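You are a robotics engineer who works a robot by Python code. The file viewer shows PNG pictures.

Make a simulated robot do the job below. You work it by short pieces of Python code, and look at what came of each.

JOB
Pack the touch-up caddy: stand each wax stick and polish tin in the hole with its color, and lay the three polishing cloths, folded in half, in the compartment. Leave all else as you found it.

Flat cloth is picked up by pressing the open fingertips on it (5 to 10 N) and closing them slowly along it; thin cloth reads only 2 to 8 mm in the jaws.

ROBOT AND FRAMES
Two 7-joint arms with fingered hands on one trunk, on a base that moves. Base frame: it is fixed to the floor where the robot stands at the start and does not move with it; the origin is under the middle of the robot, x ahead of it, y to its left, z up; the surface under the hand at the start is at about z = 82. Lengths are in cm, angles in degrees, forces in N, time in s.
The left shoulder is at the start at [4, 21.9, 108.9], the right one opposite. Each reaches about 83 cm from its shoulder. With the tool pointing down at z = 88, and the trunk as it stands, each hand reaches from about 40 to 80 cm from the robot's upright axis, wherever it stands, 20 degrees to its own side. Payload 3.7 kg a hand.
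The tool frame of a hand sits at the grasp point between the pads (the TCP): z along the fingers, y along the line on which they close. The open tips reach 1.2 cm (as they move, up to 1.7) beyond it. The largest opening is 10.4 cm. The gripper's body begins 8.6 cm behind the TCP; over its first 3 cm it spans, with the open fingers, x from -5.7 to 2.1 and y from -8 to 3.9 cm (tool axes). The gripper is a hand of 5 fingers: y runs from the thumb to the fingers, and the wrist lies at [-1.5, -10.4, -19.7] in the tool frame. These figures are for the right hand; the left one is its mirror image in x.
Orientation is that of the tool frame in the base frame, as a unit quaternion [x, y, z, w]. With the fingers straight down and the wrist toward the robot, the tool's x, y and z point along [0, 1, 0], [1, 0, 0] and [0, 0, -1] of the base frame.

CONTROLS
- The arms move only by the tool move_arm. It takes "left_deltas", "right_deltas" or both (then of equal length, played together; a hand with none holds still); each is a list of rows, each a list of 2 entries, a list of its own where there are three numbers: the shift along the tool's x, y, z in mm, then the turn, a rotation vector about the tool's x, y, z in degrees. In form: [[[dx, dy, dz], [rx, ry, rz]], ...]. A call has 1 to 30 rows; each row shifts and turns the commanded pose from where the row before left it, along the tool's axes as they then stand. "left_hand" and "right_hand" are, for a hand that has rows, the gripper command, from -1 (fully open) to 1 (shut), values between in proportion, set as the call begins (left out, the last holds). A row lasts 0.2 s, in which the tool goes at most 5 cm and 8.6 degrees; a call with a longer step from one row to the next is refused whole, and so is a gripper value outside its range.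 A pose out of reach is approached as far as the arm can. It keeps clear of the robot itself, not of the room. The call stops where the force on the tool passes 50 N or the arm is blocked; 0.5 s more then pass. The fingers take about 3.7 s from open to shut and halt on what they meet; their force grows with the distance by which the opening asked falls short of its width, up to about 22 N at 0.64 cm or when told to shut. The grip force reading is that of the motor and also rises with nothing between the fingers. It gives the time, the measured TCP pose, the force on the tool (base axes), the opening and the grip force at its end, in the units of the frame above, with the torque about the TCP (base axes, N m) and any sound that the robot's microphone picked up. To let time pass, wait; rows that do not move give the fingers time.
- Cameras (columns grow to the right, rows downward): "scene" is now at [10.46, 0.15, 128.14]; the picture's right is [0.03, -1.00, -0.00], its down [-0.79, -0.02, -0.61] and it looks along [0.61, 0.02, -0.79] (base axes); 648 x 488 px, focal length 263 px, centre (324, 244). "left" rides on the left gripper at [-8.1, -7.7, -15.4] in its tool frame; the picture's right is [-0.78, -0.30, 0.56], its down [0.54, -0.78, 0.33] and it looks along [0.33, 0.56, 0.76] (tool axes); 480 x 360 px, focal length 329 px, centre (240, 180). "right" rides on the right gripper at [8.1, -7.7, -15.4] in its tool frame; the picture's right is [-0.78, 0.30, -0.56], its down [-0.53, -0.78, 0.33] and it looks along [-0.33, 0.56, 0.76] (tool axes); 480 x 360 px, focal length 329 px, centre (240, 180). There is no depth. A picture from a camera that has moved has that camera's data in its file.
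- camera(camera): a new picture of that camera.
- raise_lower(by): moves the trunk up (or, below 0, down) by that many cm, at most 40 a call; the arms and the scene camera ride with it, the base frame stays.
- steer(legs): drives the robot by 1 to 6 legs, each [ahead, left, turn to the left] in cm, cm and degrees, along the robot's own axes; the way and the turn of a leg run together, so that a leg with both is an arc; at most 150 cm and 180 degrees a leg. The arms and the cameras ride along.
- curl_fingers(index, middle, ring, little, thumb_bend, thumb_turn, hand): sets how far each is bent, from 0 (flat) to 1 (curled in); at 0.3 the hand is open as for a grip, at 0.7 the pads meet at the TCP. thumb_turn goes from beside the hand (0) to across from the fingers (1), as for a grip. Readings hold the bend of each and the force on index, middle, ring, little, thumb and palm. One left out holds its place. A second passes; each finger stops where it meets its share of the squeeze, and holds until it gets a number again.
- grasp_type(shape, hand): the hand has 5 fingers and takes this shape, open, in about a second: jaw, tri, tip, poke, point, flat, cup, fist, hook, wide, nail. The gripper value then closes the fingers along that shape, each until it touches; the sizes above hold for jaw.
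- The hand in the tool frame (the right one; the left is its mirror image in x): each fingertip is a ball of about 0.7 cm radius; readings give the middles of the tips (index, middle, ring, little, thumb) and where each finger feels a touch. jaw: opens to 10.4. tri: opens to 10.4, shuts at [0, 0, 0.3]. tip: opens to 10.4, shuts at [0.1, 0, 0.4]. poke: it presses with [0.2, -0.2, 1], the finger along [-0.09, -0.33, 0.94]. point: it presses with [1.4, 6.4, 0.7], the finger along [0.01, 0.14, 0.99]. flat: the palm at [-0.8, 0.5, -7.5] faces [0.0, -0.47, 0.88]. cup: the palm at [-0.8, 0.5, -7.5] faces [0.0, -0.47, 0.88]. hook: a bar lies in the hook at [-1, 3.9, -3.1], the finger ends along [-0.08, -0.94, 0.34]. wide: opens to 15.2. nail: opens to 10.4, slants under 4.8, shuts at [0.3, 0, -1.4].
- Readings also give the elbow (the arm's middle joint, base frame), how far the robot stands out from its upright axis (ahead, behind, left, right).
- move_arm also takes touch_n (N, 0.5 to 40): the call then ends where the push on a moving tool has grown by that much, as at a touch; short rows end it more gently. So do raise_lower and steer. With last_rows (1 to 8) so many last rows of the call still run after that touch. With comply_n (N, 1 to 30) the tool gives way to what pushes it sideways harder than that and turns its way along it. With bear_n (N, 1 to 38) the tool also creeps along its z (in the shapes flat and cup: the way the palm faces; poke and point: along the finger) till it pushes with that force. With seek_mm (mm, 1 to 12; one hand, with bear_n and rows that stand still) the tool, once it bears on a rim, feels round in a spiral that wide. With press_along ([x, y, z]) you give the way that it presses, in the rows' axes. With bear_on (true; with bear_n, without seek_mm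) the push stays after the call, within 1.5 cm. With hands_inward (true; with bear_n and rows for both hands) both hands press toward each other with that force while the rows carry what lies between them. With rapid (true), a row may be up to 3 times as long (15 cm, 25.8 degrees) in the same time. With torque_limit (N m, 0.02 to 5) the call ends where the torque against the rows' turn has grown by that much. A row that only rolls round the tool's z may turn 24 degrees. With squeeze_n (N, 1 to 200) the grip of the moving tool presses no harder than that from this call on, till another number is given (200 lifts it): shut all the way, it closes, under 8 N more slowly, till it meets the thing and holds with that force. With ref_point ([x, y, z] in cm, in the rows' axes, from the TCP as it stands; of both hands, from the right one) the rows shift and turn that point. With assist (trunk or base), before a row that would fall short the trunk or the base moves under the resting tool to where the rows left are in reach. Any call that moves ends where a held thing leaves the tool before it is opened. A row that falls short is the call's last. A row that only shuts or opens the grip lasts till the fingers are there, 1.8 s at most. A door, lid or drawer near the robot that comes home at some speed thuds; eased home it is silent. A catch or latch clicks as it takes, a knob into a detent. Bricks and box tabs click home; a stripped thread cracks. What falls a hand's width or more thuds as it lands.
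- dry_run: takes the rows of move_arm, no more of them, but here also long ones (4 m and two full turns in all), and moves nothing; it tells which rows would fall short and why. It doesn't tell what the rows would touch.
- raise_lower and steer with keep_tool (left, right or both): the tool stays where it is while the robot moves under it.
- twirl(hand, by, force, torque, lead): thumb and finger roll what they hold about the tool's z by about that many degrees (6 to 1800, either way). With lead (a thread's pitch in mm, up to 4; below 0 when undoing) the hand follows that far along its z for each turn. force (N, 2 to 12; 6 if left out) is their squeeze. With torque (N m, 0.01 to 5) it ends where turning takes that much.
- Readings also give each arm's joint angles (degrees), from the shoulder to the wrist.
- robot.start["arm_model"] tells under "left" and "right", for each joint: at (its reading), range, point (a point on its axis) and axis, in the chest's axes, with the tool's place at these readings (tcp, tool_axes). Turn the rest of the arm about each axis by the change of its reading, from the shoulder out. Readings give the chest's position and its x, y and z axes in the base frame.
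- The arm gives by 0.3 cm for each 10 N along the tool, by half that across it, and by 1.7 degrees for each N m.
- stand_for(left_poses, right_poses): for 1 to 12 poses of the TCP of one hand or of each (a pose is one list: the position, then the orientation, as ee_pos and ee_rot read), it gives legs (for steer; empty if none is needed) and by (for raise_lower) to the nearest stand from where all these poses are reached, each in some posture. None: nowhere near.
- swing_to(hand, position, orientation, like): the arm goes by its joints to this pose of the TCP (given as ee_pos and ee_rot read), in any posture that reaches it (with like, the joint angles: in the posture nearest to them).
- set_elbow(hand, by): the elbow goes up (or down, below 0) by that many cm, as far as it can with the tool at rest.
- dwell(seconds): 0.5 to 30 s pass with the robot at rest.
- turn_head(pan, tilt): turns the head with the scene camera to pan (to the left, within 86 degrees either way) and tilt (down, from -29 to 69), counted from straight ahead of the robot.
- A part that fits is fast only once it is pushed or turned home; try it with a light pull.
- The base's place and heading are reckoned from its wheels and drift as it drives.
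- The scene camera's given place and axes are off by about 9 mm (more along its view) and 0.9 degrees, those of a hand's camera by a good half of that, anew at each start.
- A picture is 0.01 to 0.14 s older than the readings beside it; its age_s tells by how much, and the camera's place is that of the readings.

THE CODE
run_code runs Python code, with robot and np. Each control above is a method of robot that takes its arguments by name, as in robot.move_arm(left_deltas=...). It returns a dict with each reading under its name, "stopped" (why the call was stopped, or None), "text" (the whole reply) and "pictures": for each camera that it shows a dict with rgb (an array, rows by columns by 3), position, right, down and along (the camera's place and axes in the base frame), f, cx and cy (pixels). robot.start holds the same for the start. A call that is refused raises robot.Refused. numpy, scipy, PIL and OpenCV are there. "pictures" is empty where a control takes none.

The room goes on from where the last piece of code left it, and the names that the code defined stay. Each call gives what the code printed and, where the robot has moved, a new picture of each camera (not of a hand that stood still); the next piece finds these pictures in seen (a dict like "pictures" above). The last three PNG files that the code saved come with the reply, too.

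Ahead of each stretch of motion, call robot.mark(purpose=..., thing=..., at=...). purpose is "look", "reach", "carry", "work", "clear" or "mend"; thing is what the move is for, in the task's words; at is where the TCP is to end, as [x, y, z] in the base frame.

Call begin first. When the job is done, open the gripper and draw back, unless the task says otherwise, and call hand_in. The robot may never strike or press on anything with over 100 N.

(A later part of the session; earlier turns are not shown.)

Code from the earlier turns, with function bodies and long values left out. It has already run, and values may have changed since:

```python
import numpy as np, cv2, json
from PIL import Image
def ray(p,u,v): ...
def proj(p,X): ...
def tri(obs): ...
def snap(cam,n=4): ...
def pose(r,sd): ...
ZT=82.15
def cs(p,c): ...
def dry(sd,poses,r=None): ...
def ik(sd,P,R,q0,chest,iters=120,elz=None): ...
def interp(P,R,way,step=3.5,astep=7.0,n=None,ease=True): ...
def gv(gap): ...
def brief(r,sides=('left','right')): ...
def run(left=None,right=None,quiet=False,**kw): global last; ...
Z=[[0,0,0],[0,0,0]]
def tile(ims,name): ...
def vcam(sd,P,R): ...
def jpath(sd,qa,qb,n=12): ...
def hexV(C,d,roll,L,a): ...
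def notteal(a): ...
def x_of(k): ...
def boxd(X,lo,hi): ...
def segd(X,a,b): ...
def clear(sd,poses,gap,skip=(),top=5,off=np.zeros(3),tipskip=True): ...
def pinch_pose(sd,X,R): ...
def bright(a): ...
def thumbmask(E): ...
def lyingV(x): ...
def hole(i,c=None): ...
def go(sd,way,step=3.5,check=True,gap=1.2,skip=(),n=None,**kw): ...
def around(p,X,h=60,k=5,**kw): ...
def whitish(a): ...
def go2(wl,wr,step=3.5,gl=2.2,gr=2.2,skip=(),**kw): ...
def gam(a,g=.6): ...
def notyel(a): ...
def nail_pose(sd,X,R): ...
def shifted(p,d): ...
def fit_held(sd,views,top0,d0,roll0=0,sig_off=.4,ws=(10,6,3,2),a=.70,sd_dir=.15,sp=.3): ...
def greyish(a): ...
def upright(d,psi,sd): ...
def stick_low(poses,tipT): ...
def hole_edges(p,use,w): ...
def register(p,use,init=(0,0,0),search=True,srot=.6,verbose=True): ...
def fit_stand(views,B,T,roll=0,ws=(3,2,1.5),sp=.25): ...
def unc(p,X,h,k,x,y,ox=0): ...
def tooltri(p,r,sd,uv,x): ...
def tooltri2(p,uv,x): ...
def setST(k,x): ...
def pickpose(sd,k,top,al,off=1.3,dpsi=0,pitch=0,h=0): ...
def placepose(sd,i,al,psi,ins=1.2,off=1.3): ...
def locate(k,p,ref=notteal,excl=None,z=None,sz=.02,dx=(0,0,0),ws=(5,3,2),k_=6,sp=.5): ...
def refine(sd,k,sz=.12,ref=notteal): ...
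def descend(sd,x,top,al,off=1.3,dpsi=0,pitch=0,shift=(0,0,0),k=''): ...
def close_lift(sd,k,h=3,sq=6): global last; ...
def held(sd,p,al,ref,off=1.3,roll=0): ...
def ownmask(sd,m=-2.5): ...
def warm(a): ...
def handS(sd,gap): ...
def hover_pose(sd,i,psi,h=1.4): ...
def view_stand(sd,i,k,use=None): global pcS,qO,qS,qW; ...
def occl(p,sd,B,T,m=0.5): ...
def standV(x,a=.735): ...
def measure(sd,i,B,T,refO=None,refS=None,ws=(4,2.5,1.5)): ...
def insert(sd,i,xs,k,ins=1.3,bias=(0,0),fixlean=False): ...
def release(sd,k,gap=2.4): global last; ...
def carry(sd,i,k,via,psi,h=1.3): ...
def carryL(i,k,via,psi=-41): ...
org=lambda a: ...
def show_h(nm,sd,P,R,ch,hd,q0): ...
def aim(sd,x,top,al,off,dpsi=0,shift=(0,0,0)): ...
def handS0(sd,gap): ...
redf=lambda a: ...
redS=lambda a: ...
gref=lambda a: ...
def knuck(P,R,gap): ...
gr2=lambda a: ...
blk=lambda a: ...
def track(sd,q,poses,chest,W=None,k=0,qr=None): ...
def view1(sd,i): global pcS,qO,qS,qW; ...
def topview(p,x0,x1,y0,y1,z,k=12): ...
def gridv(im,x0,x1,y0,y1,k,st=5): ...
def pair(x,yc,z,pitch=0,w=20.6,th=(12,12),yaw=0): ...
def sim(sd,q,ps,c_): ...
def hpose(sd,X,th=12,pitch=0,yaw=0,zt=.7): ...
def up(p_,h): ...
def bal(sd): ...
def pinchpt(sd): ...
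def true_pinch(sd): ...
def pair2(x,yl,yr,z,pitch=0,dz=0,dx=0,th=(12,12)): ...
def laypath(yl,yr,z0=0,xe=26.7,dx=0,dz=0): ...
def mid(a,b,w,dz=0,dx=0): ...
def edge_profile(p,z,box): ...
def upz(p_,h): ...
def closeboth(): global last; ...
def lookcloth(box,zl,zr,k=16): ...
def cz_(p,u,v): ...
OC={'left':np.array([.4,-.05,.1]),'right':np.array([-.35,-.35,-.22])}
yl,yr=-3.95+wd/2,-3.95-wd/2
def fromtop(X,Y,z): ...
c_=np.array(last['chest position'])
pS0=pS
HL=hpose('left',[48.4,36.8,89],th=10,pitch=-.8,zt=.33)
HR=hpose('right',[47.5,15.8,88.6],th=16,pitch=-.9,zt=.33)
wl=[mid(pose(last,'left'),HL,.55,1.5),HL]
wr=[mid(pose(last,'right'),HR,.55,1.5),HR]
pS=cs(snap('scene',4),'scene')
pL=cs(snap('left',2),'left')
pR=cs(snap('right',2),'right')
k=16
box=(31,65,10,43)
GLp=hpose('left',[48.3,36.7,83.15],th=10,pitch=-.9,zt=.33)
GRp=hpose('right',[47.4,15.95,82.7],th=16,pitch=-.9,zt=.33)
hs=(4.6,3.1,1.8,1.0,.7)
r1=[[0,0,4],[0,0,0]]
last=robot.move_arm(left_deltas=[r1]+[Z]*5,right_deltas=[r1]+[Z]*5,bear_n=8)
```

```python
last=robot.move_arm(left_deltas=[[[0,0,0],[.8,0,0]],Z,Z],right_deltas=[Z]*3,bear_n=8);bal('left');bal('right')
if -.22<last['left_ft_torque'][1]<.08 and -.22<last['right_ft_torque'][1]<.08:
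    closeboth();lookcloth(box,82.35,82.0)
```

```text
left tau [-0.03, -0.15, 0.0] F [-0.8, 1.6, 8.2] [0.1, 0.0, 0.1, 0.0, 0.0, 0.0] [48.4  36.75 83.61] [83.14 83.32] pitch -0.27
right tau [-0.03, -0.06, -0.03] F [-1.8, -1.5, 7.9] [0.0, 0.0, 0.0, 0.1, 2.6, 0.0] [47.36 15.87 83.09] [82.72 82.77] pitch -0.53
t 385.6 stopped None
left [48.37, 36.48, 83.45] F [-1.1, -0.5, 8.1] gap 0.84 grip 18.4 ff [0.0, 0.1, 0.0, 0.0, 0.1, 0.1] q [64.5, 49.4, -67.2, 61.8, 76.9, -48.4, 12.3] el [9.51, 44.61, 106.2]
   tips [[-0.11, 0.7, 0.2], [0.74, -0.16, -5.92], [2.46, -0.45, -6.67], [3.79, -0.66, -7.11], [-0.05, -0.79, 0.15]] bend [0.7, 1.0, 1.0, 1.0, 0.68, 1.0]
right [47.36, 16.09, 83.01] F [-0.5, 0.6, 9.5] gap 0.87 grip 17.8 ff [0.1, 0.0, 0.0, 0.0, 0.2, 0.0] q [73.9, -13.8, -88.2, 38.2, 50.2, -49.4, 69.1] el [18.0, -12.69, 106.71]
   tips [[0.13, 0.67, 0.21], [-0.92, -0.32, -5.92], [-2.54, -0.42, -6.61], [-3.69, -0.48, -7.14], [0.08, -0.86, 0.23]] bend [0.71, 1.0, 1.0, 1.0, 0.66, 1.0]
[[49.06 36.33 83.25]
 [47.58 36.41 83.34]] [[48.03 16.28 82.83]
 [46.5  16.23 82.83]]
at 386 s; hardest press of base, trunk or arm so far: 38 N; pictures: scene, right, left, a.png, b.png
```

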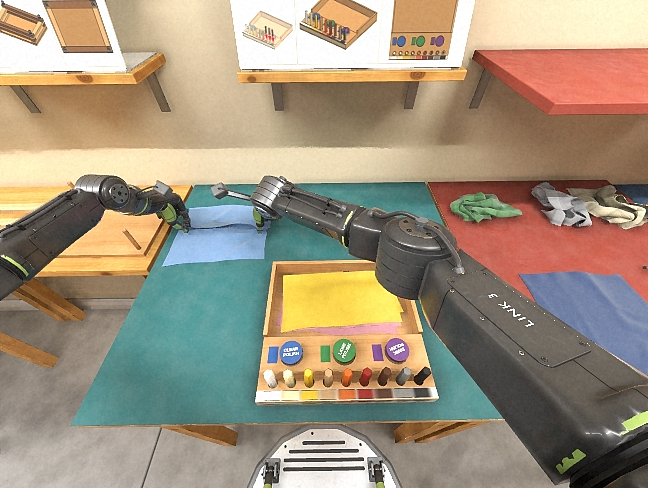

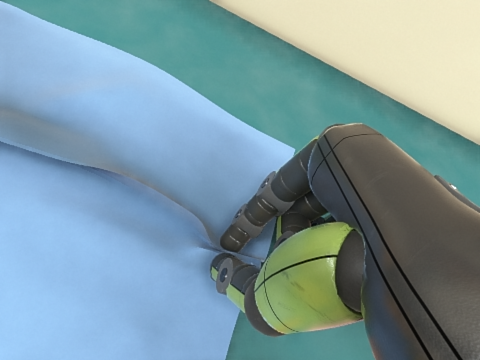

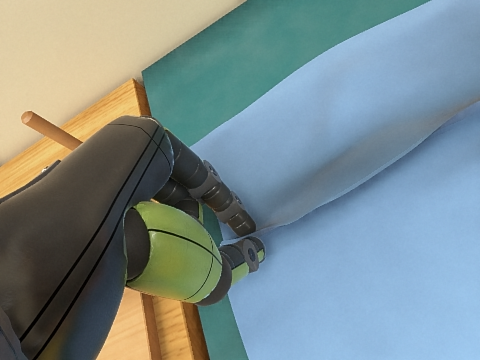

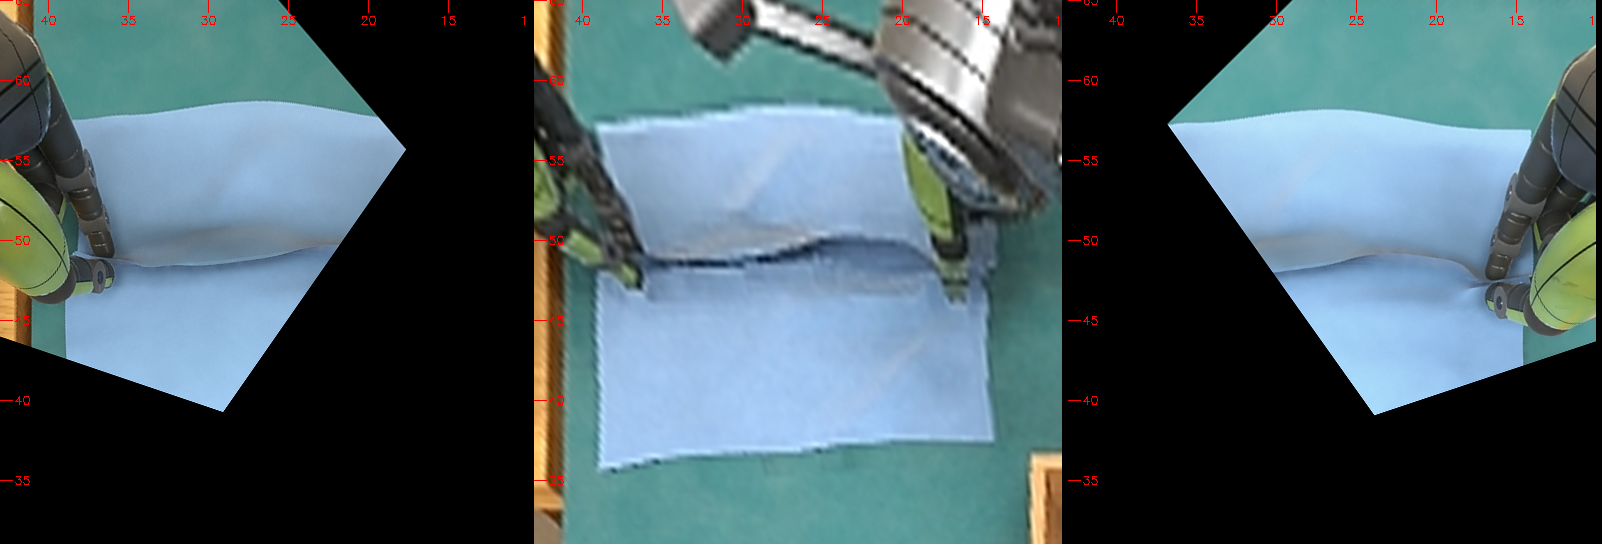

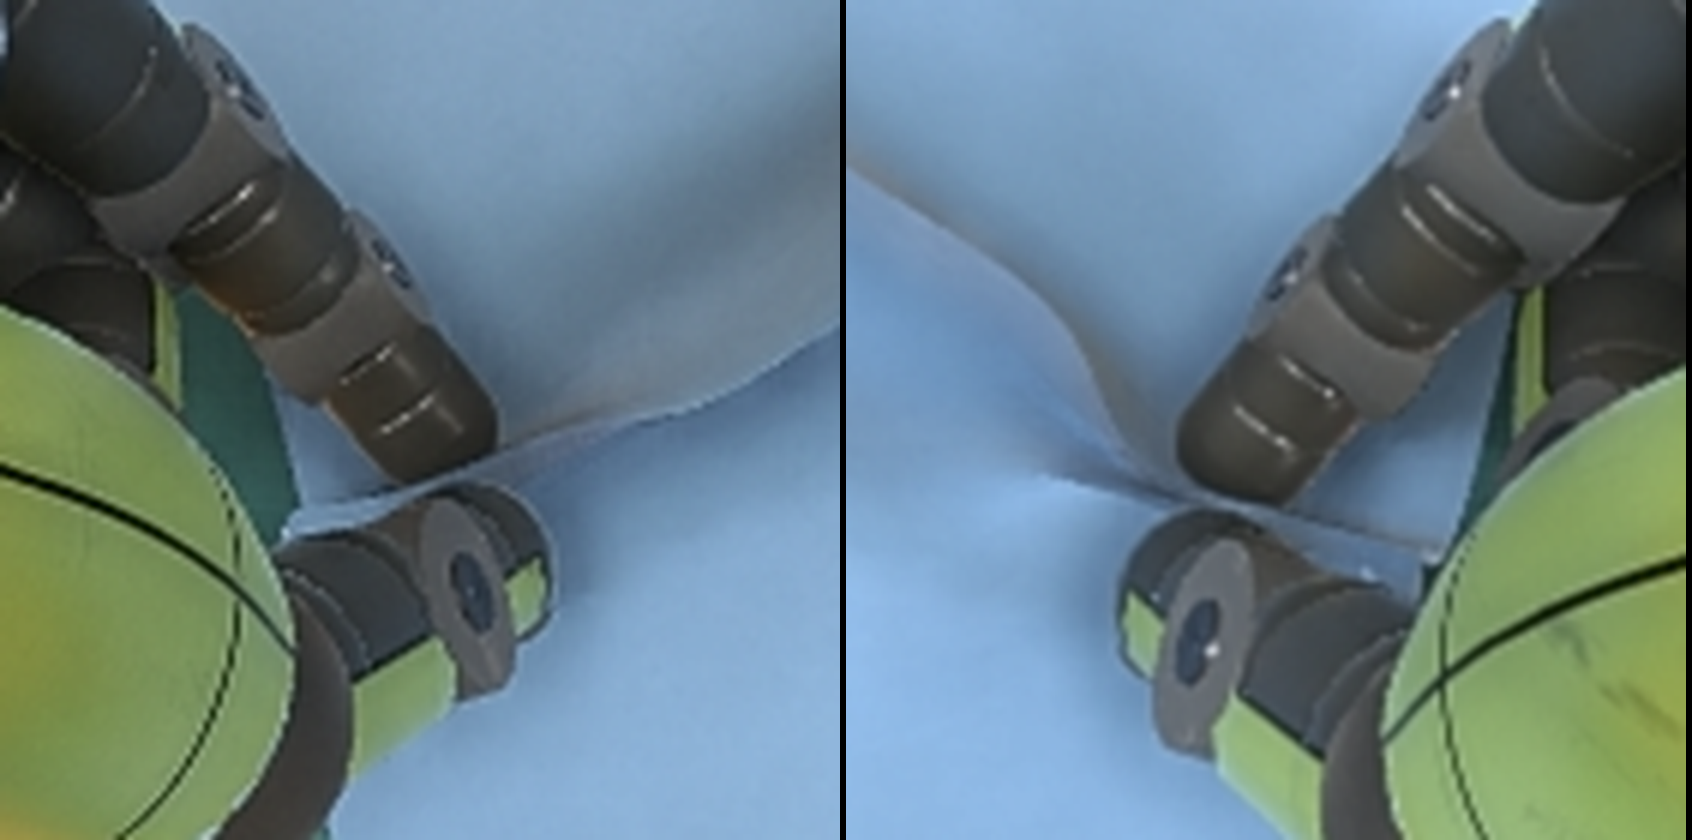

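```python
P,R=pose(last,'left');PR_,RR_=pose(last,'right')
G_=hpose('left',[46.95,36.6,83.2],th=10,pitch=-1.0,zt=.33)
robot.mark(purpose="mend",thing="blue polishing cloth",at=list(G_[0]))
ps=[(P+[0,0,.25],R),(P+[0,0,.6],R)]+[(P+(G_[0]-P)*w+[0,0,h],G_[1]) for w,h in((.1,.9),(.35,1.0),(.65,1.0),(.9,.9),(1,.7),(1,.5))]
pr=[(PR_+[0,0,h],RR_) for h in(.2,.5,.9,1.3,1.7,2,2,2)]
run(ps,pr,left_hand=gv(4.2))
if last['stopped'] is None:
    last=robot.move_arm(left_deltas=[[[0,0,3],[0,0,0]]]+[Z]*3,bear_n=8);bal('left')
lookcloth(box,82.35,82.0)
```

```text
t 387.7 stopped None
left [46.94, 36.8, 83.63] F [0.4, 0.2, 3.0] gap 4.45 grip 0.0 ff [0.1, 0.0, 0.0, 0.1, 0.0, 0.1] q [62.7, 53.6, -67.0, 68.7, 74.8, -47.4, 16.7] el [7.69, 46.09, 106.4]
   tips [[-0.04, 2.85, 0.38], [0.92, -0.35, -4.7], [2.45, -0.66, -5.43], [3.7, -0.78, -6.18], [-0.02, -2.96, 0.21]] bend [0.54, 0.93, 0.95, 0.96, 0.52, 1.0]
right [47.41, 15.99, 84.4] F [0.7, 0.2, -0.8] gap 0.53 grip 8.1 ff [0.1, 0.0, 0.0, 0.0, 0.1, 0.0] q [75.3, -12.4, -87.3, 41.4, 50.1, -52.0, 69.8] el [18.4, -13.41, 107.41]
   tips [[0.1, 0.65, 0.34], [-0.92, -0.32, -5.92], [-2.54, -0.42, -6.61], [-3.69, -0.48, -7.14], [0.13, -0.88, 0.28]] bend [0.7, 1.0, 1.0, 1.0, 0.68, 1.0]
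left tau [-0.02, -0.13, -0.02] F [-0.3, 0.8, 7.6] [0.1, 0.0, 0.1, 0.1, 0.0, 0.0] [47.06 36.78 83.59] [83.08 83.41] pitch -0.42
[[49.7  36.7  83.08]
 [44.1  36.71 83.41]] [[48.01 16.19 84.08]
 [46.49 16.2  84.17]]
at 389 s; hardest press of base, trunk or arm so far: 38 N; pictures: scene, right, left, a.png, b.png
```

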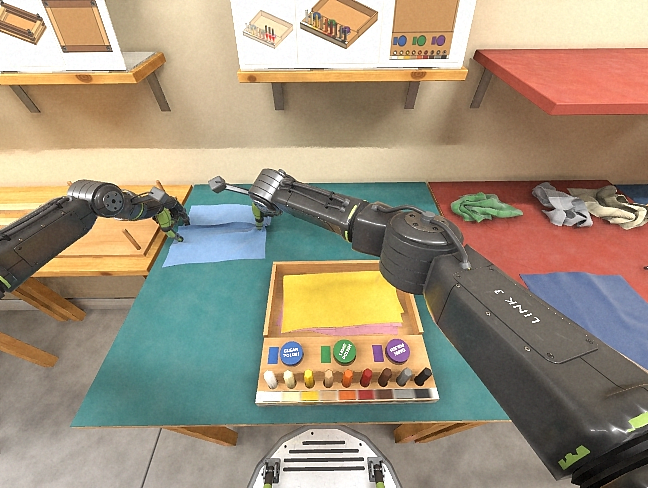

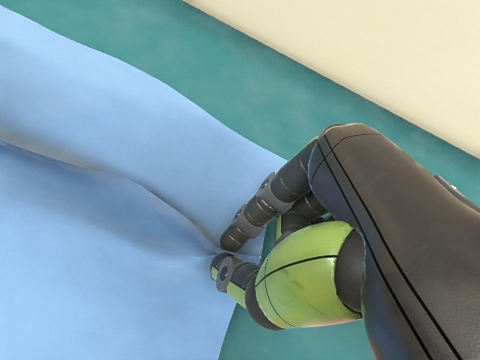

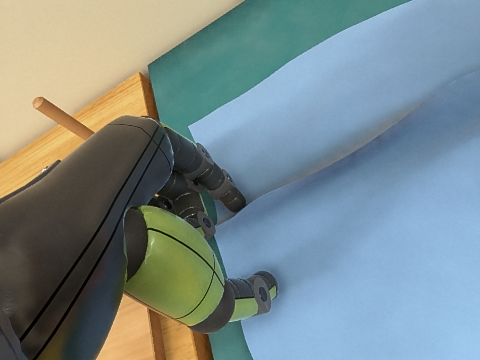

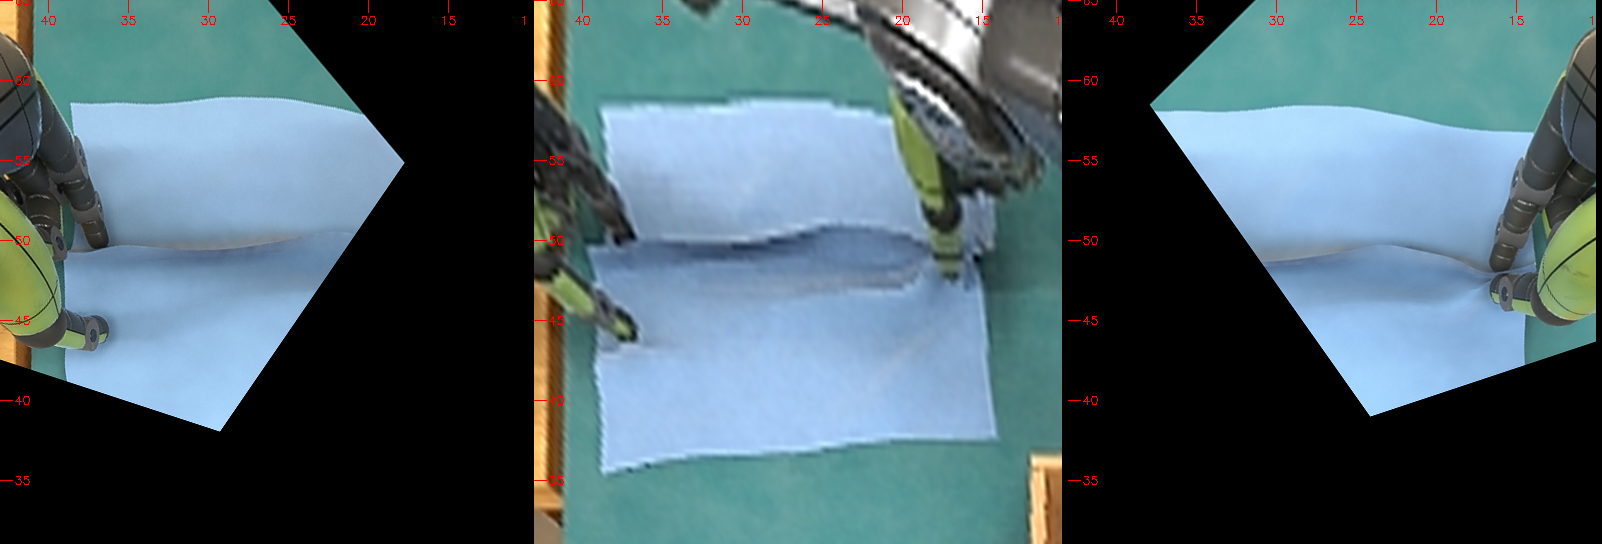

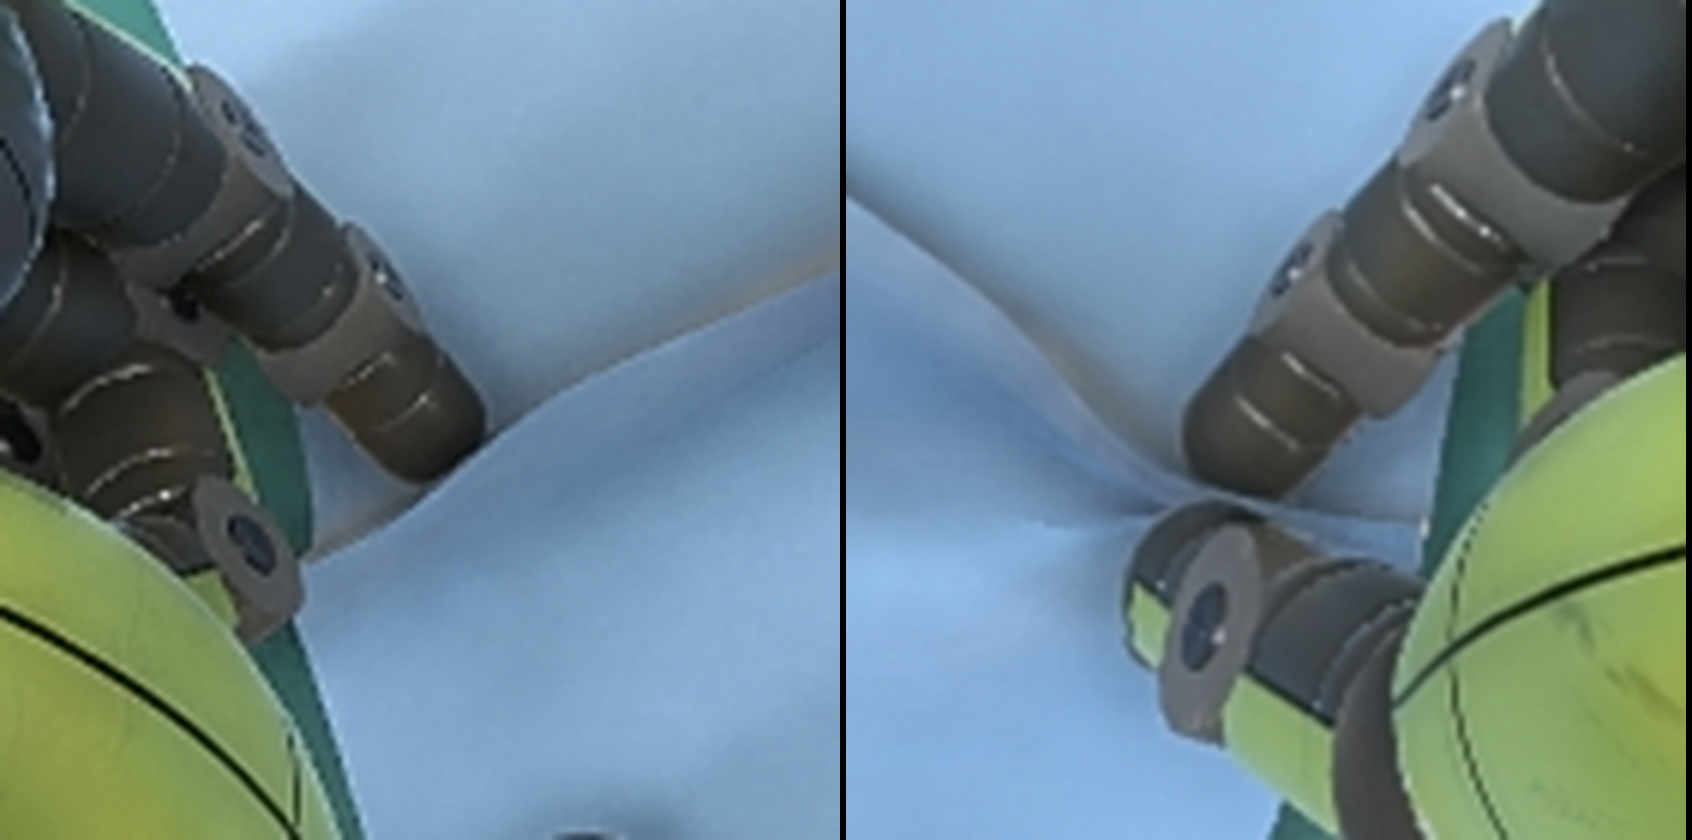

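```python
robot.mark(purpose="work",thing="blue polishing cloth",at=list(pose(last,'left')[0]))
last=robot.move_arm(left_deltas=[[[0,0,0],[-.6,0,0]],Z],bear_n=8);bal('left')
last=robot.move_arm(left_deltas=[Z]*11,bear_n=8,left_hand=1,squeeze_n=18);brief(last,['left'])
lookcloth(box,82.35,82.0)
```

```text
left tau [0.01, 0.06, 0.0] F [-1.3, 0.5, 8.5] [0.0, 0.0, 0.1, 0.0, 0.0, 0.0] [47.02 36.77 83.6 ] [83.1  83.31] pitch -0.1
t 392.5 stopped None
left [47.06, 36.66, 83.64] F [-1.0, -0.5, 9.0] gap 1.15 grip 17.8 ff [0.1, 0.0, 0.0, 0.0, 0.0, 0.0] q [62.2, 53.6, -66.7, 68.8, 74.7, -46.4, 16.8] el [7.7, 46.11, 106.3]
   tips [[-0.15, 0.8, 0.2], [0.77, -0.3, -5.8], [2.56, -0.44, -6.55], [3.69, -0.53, -7.09], [-0.08, -0.84, 0.1]] bend [0.7, 1.0, 1.0, 1.0, 0.66, 1.0]
[[47.86 36.48 83.47]
 [46.22 36.56 83.56]] [[48.   16.19 84.1 ]
 [46.48 16.2  84.19]]
at 393 s; hardest press of base, trunk or arm so far: 38 N; pictures: scene, left, a.png, b.png
```

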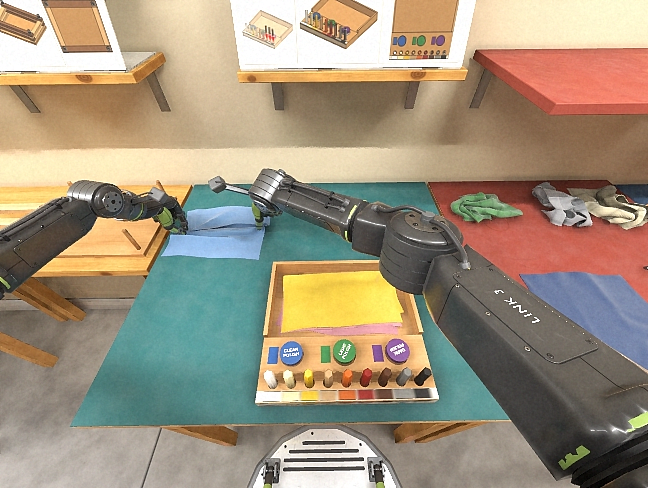

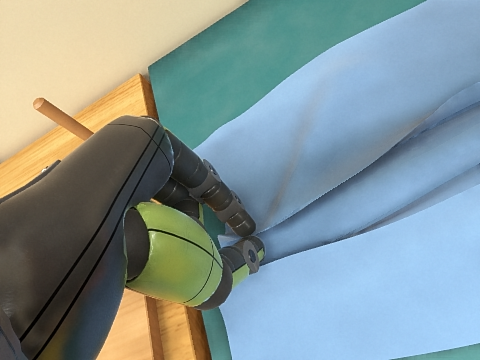

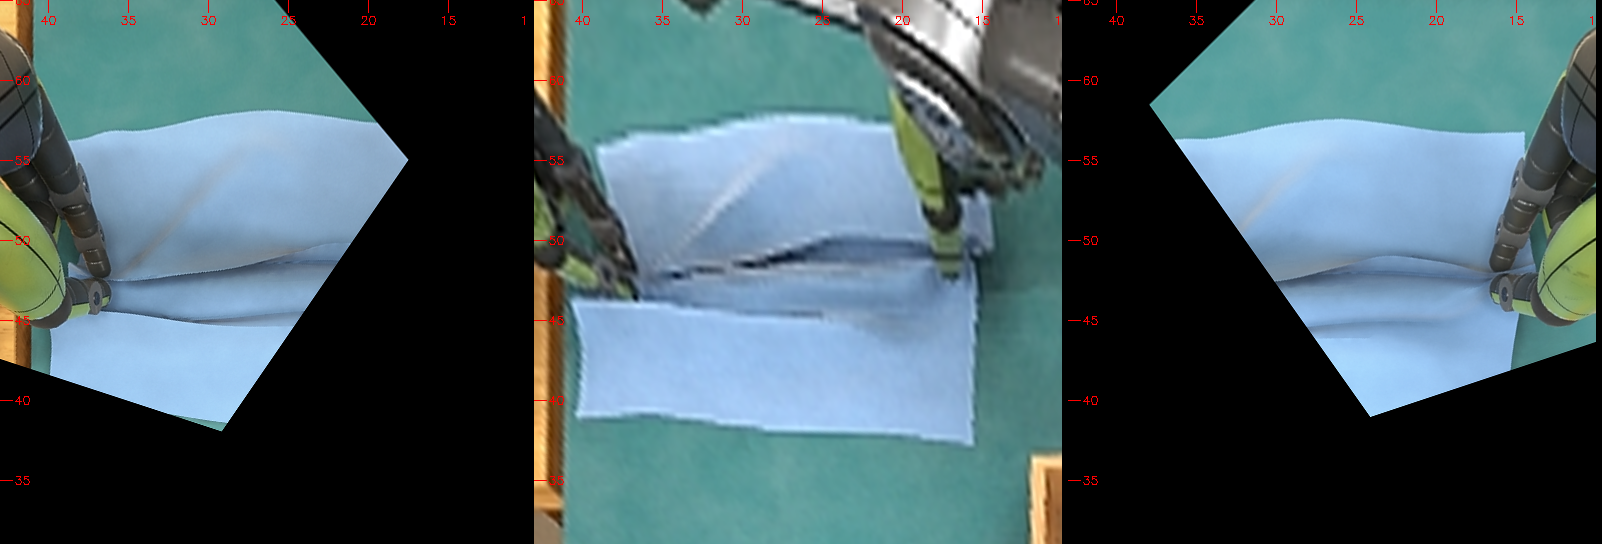

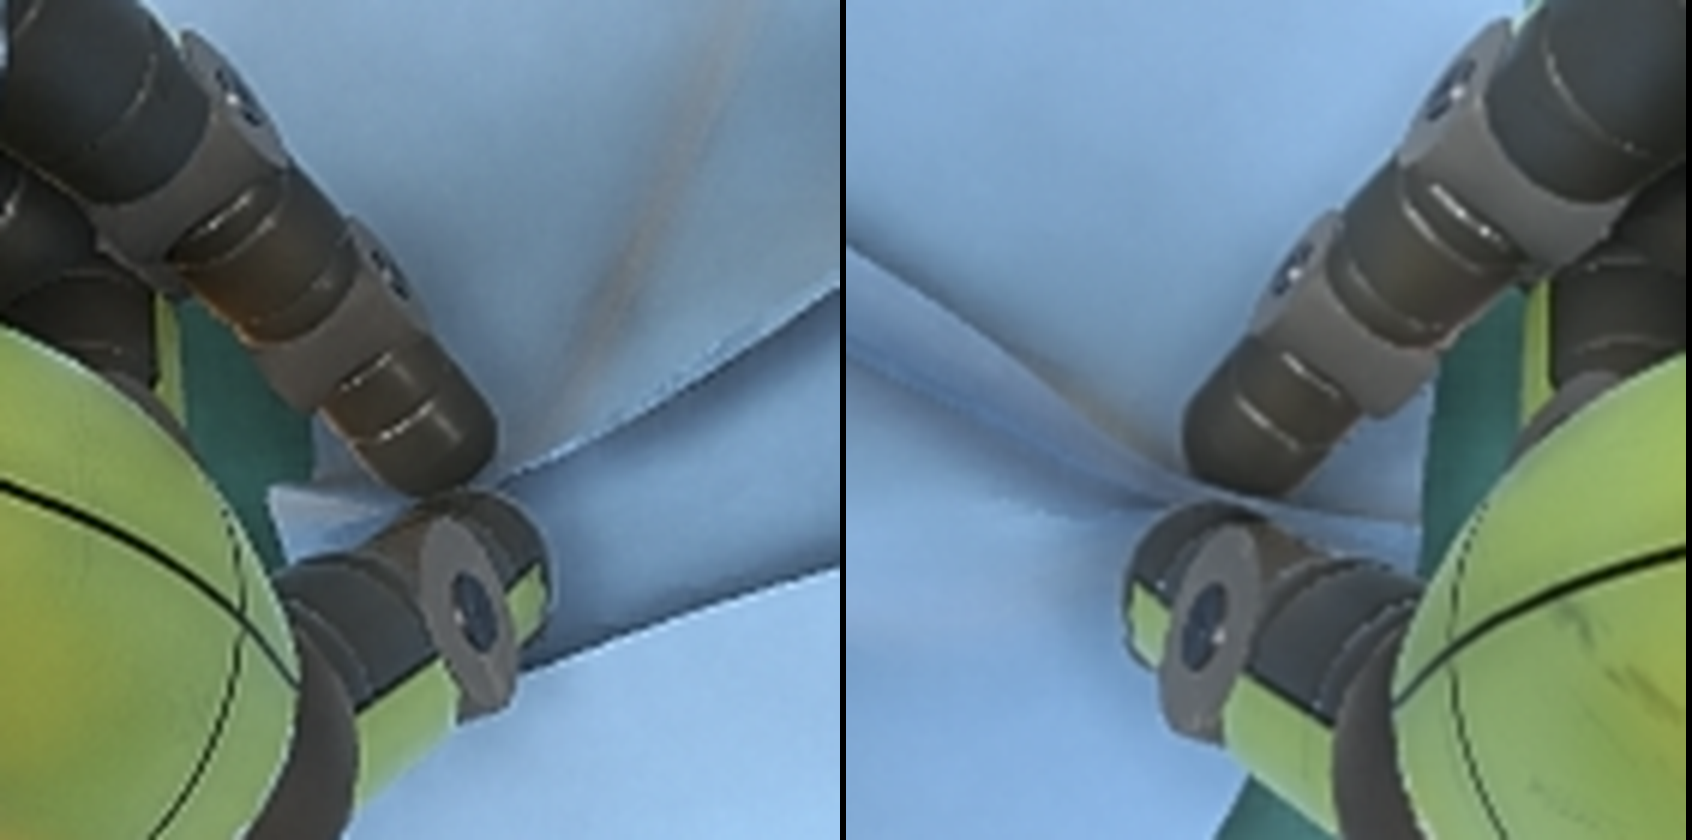

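```python
PL_,RL_=pose(last,'left');PR_,RR_=pose(last,'right')
hs=(.3,.8,1.5,2.4,3.3,4.2)
robot.mark(purpose="work",thing="blue polishing cloth",at=list(PR_+[0,0,3]))
run([(PL_+[.2*h,0,h],RL_) for h in hs],[(PR_+[0,0,h*.7],RR_) for h in hs])
lookcloth(box,82.35,82.0)
```

```text
t 394.2 stopped None
left [47.79, 36.74, 87.41] F [-0.2, 0.4, 0.2] gap 0.62 grip 17.8 ff [0.0, 0.0, 0.1, 0.1, 0.0, 0.0] q [66.1, 53.6, -65.3, 69.3, 74.9, -51.9, 16.9] el [8.19, 46.11, 107.61]
   tips [[-0.11, 0.76, 0.32], [0.77, -0.3, -5.8], [2.56, -0.44, -6.55], [3.69, -0.53, -7.09], [-0.06, -0.6, 0.09]] bend [0.7, 1.0, 1.0, 1.0, 0.68, 1.0]
right [47.39, 16.05, 87.37] F [0.6, 0.5, -0.7] gap 0.53 grip 7.6 ff [0.0, 0.0, 0.0, 0.0, 0.1, 0.0] q [77.8, -11.2, -85.5, 44.9, 50.9, -55.6, 69.9] el [18.89, -14.11, 108.7]
   tips [[0.1, 0.65, 0.34], [-0.92, -0.32, -5.92], [-2.54, -0.42, -6.61], [-3.69, -0.48, -7.14], [0.13, -0.88, 0.28]] bend [0.7, 1.0, 1.0, 1.0, 0.68, 1.0]
[[48.55 36.58 87.11]
 [47.19 36.66 87.34]] [[48.03 16.24 87.06]
 [46.51 16.25 87.15]]
at 394 s; hardest press of base, trunk or arm so far: 38 N; pictures: scene, right, left, a.png, b.png
```

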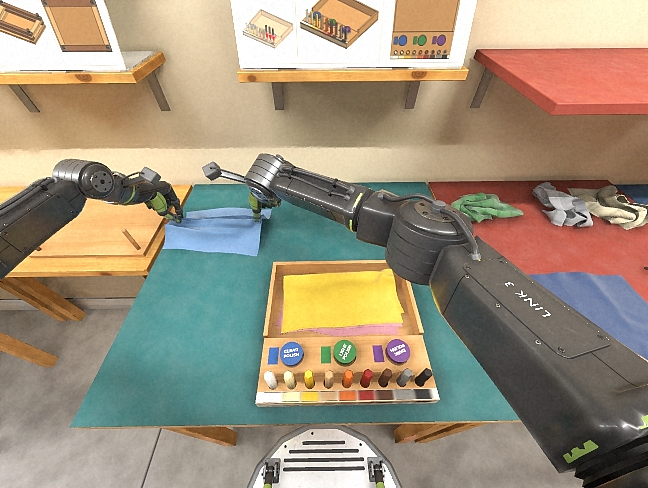

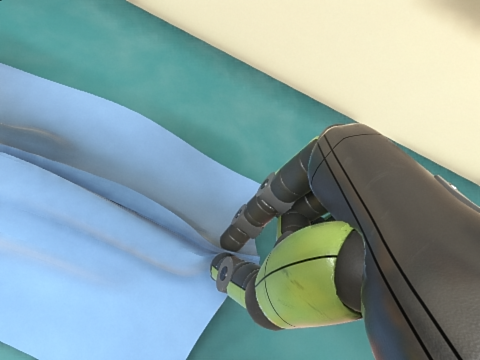

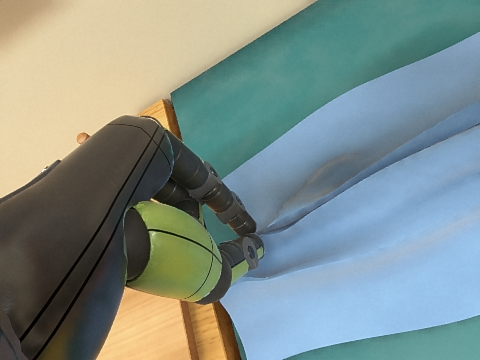

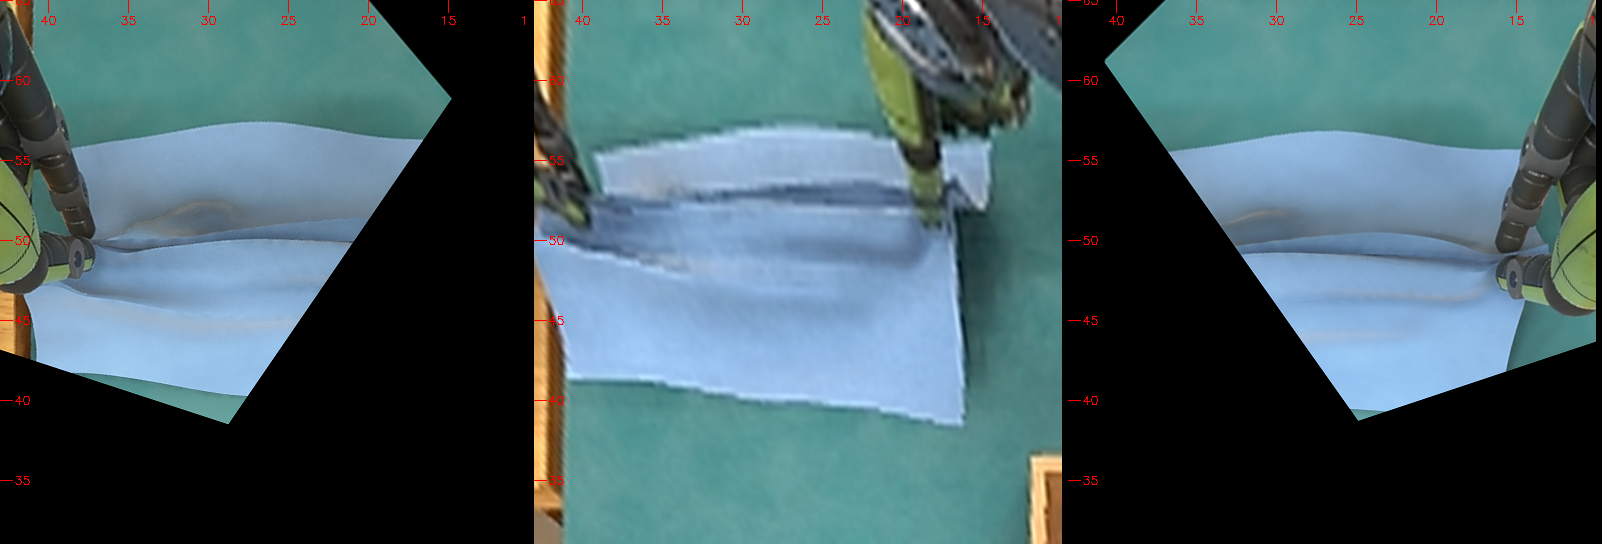

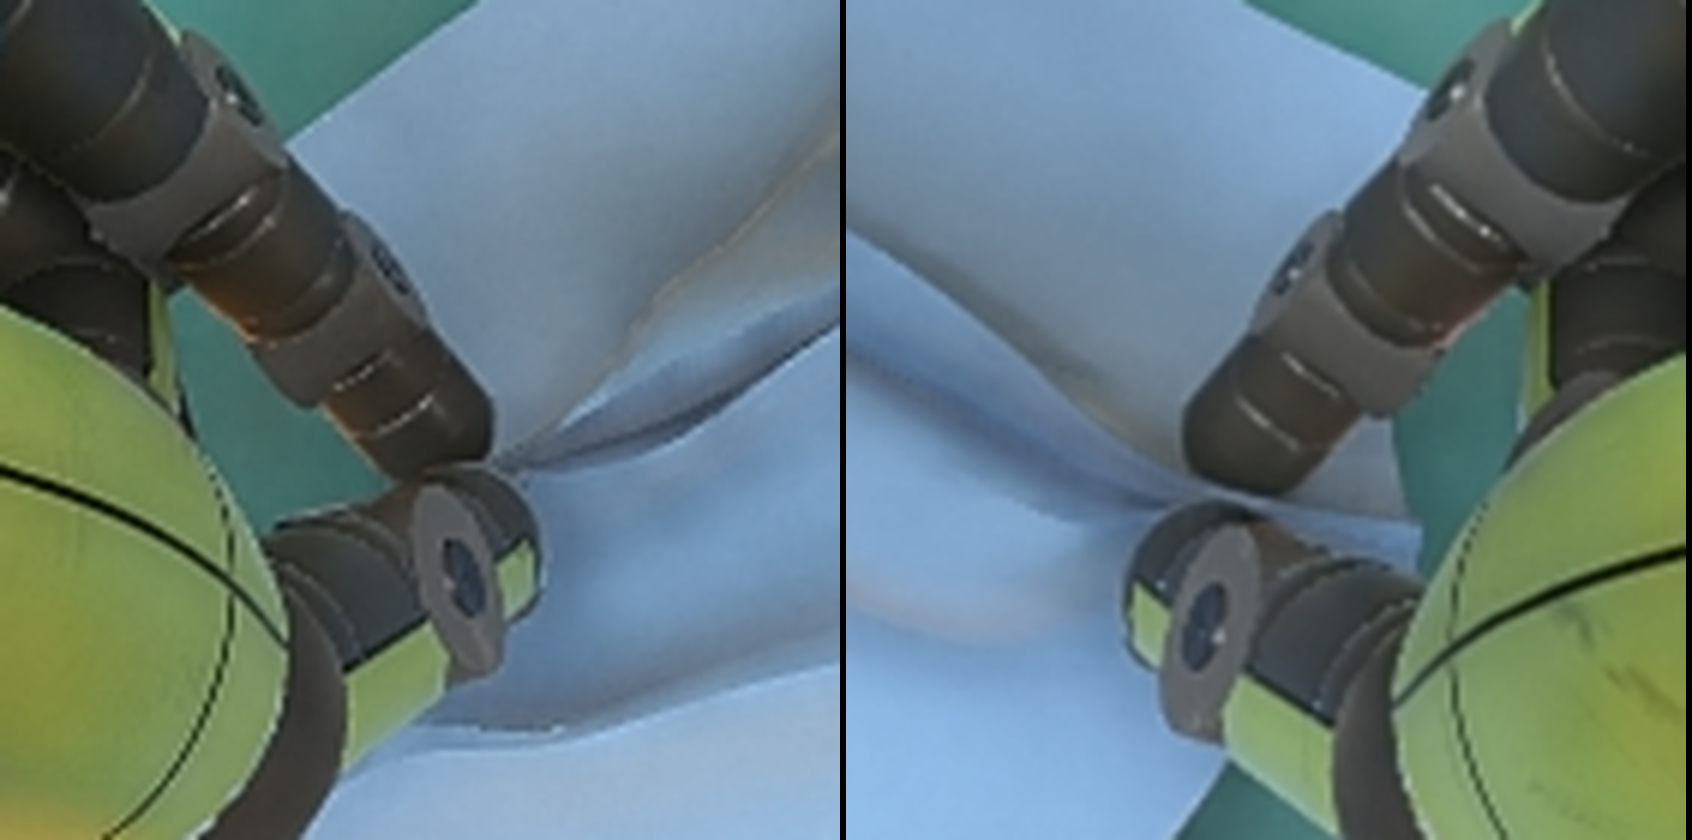

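```python
OC={'left':np.array([.35,-.1,.2]),'right':np.array([-.4,-.15,-.2])}
PT={sd:pinchpt(sd) for sd in OC};a_,b_=true_pinch('left'),true_pinch('right');wd=a_[1]-b_[1];yc=(a_[1]+b_[1])/2;print(a_,b_,wd)
wd=min(wd,20.2)
W=[pair2(47.2,yc+wd/2,yc-wd/2,92.5,0,th=(10,16)),pair2(45,yc-1.5+wd/2,yc-1.5-wd/2,98.8,0,th=(11,15))]
go2([w[0] for w in W],[w[1] for w in W],step=1.5,gl=.3,gr=.3)
pS=cs(snap('scene',4),'scene');pL=cs(snap('left',2),'left');pR=cs(snap('right',2),'right');tile([around(pS,np.array([45,25,93]),70,8)],'a.png')
```

```text
[47.52 36.72 87.02] [47.67 16.4  87.31] 20.3246299996128
10 rows; every row is in reach hands 6.9 [('table', (5.59, 0, 1)), ('lshelf', (7.88, 9, 56)), ('wall', (16.57, 0, 6))] [('table', (5.52, 0, 1)), ('shelf', (9.53, 9, 56)), ('wallF', (11.09, 0, 19))]
t 396.7 stopped None
left [45.31, 35.13, 99.15] F [0.2, 0.5, 0.0] gap 0.62 grip 18.7 ff [0.0, 0.1, 0.1, 0.1, 0.0, 0.0] q [76.8, 58.4, -63.0, 80.3, 76.9, -66.1, 23.3] el [7.2, 47.8, 111.8]
   tips [[-0.11, 0.76, 0.32], [0.77, -0.3, -5.8], [2.56, -0.44, -6.55], [3.69, -0.53, -7.09], [-0.06, -0.6, 0.09]] bend [0.7, 1.0, 1.0, 1.0, 0.68, 1.0]
right [44.74, 14.5, 98.87] F [0.5, 0.3, -0.6] gap 0.45 grip 8.4 ff [0.0, 0.1, 0.0, 0.1, 0.0, 0.0] q [90.9, -3.6, -85.8, 63.0, 58.8, -67.6, 76.3] el [20.31, -18.29, 115.72]
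   tips [[0.2, 0.64, 0.25], [-0.92, -0.32, -5.92], [-2.54, -0.42, -6.61], [-3.69, -0.48, -7.14], [0.13, -0.88, 0.28]] bend [0.7, 1.0, 1.0, 1.0, 0.68, 1.0]
at 397 s; hardest press of base, trunk or arm so far: 38 N; pictures: scene, right, left, a.png
```

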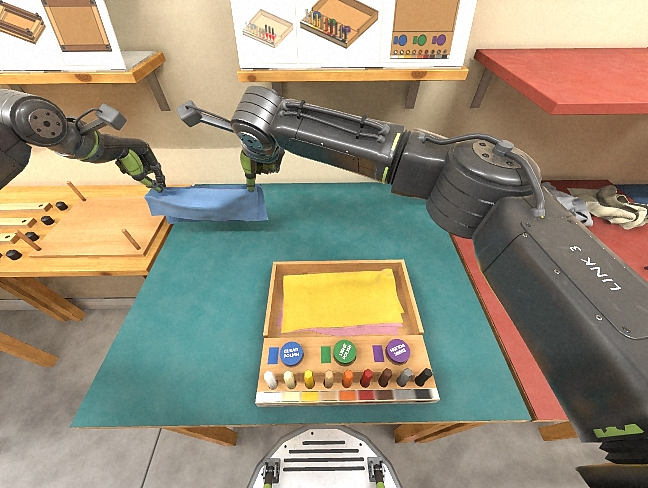

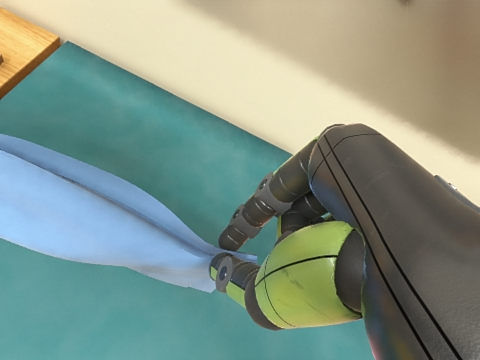

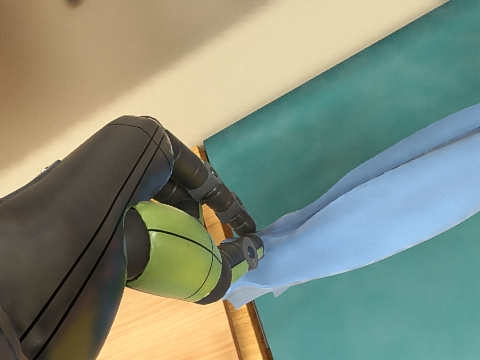

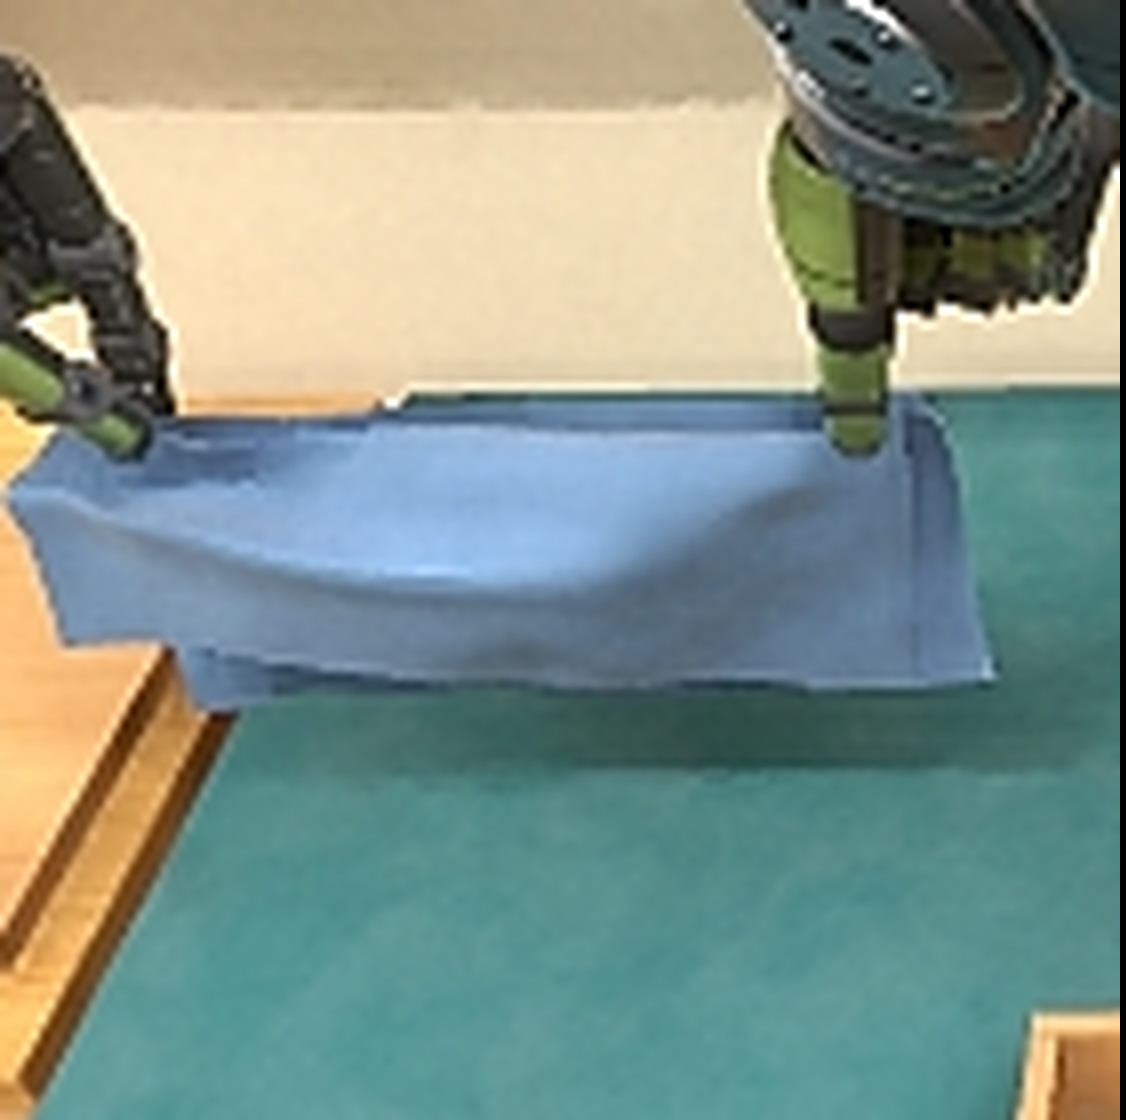

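```python
pS=cs(snap('scene',6),'scene');pL=cs(snap('left',4),'left');pR=cs(snap('right',4),'right')
u0,v0=proj(pS,np.array([45,25,93])).astype(int)-70
def sc(X,Y): return (pS,u0+X/8-.5,v0+Y/8-.5)
a=cv2.resize(pL['rgb'][180:330,200:350],None,fx=6,fy=6,interpolation=cv2.INTER_CUBIC);b=cv2.resize(pR['rgb'][180:330,120:270],None,fx=6,fy=6,interpolation=cv2.INTER_CUBIC)
Image.fromarray(np.hstack([a,b])).save('a.png')
print('near-left',tri([sc(68,642),(pL,237,308)]));print('far-left',tri([sc(205,712),(pL,275,297)]));print('near-right',tri([sc(917,682),(pR,210,293)]))
print('bulge-left',tri([sc(8,492),(pL,237,308)]),tri([sc(8,492),(pL,224,298)]))
for nm,uv in(('far-right',(998,680)),('near-right',(917,682)),('far-left',(205,712)),('near-left',(68,642))):
    o,dv=ray(*sc(*uv));print(nm,[(o+dv*(x-o[0])/dv[0]).round(1).tolist() for x in(43,45,47)])
```

```text
near-left (array([43.68, 39.63, 91.74]), [array([ 0.2, -0.1]), array([-0.4,  0.6])])
far-left (array([44.11, 37.35, 88.37]), [array([-0.1,  0. ]), array([ 0.1, -0.2])])
near-right (array([43.64, 14.23, 90.35]), [array([ 3.2, -2.3]), array([-12.3,   3.2])])
bulge-left (array([41.9 , 37.02, 98.67]), [array([ 0.5, -0.1]), array([-1. ,  1.4])]) (array([42.94, 37.91, 97.85]), [array([ 0.4, -0.1]), array([-0.8,  1. ])])
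far-right [[43.0, 12.5, 90.2], [45.0, 13.1, 88.4], [47.0, 13.6, 86.5]]
near-right [[43.0, 14.9, 90.2], [45.0, 15.6, 88.3], [47.0, 16.2, 86.4]]
far-left [[43.0, 36.4, 89.4], [45.0, 38.0, 87.5], [47.0, 39.6, 85.6]]
near-left [[43.0, 39.1, 92.3], [45.0, 40.8, 90.5], [47.0, 42.5, 88.7]]
at 397 s; hardest press of base, trunk or arm so far: 38 N; pictures: a.png
```

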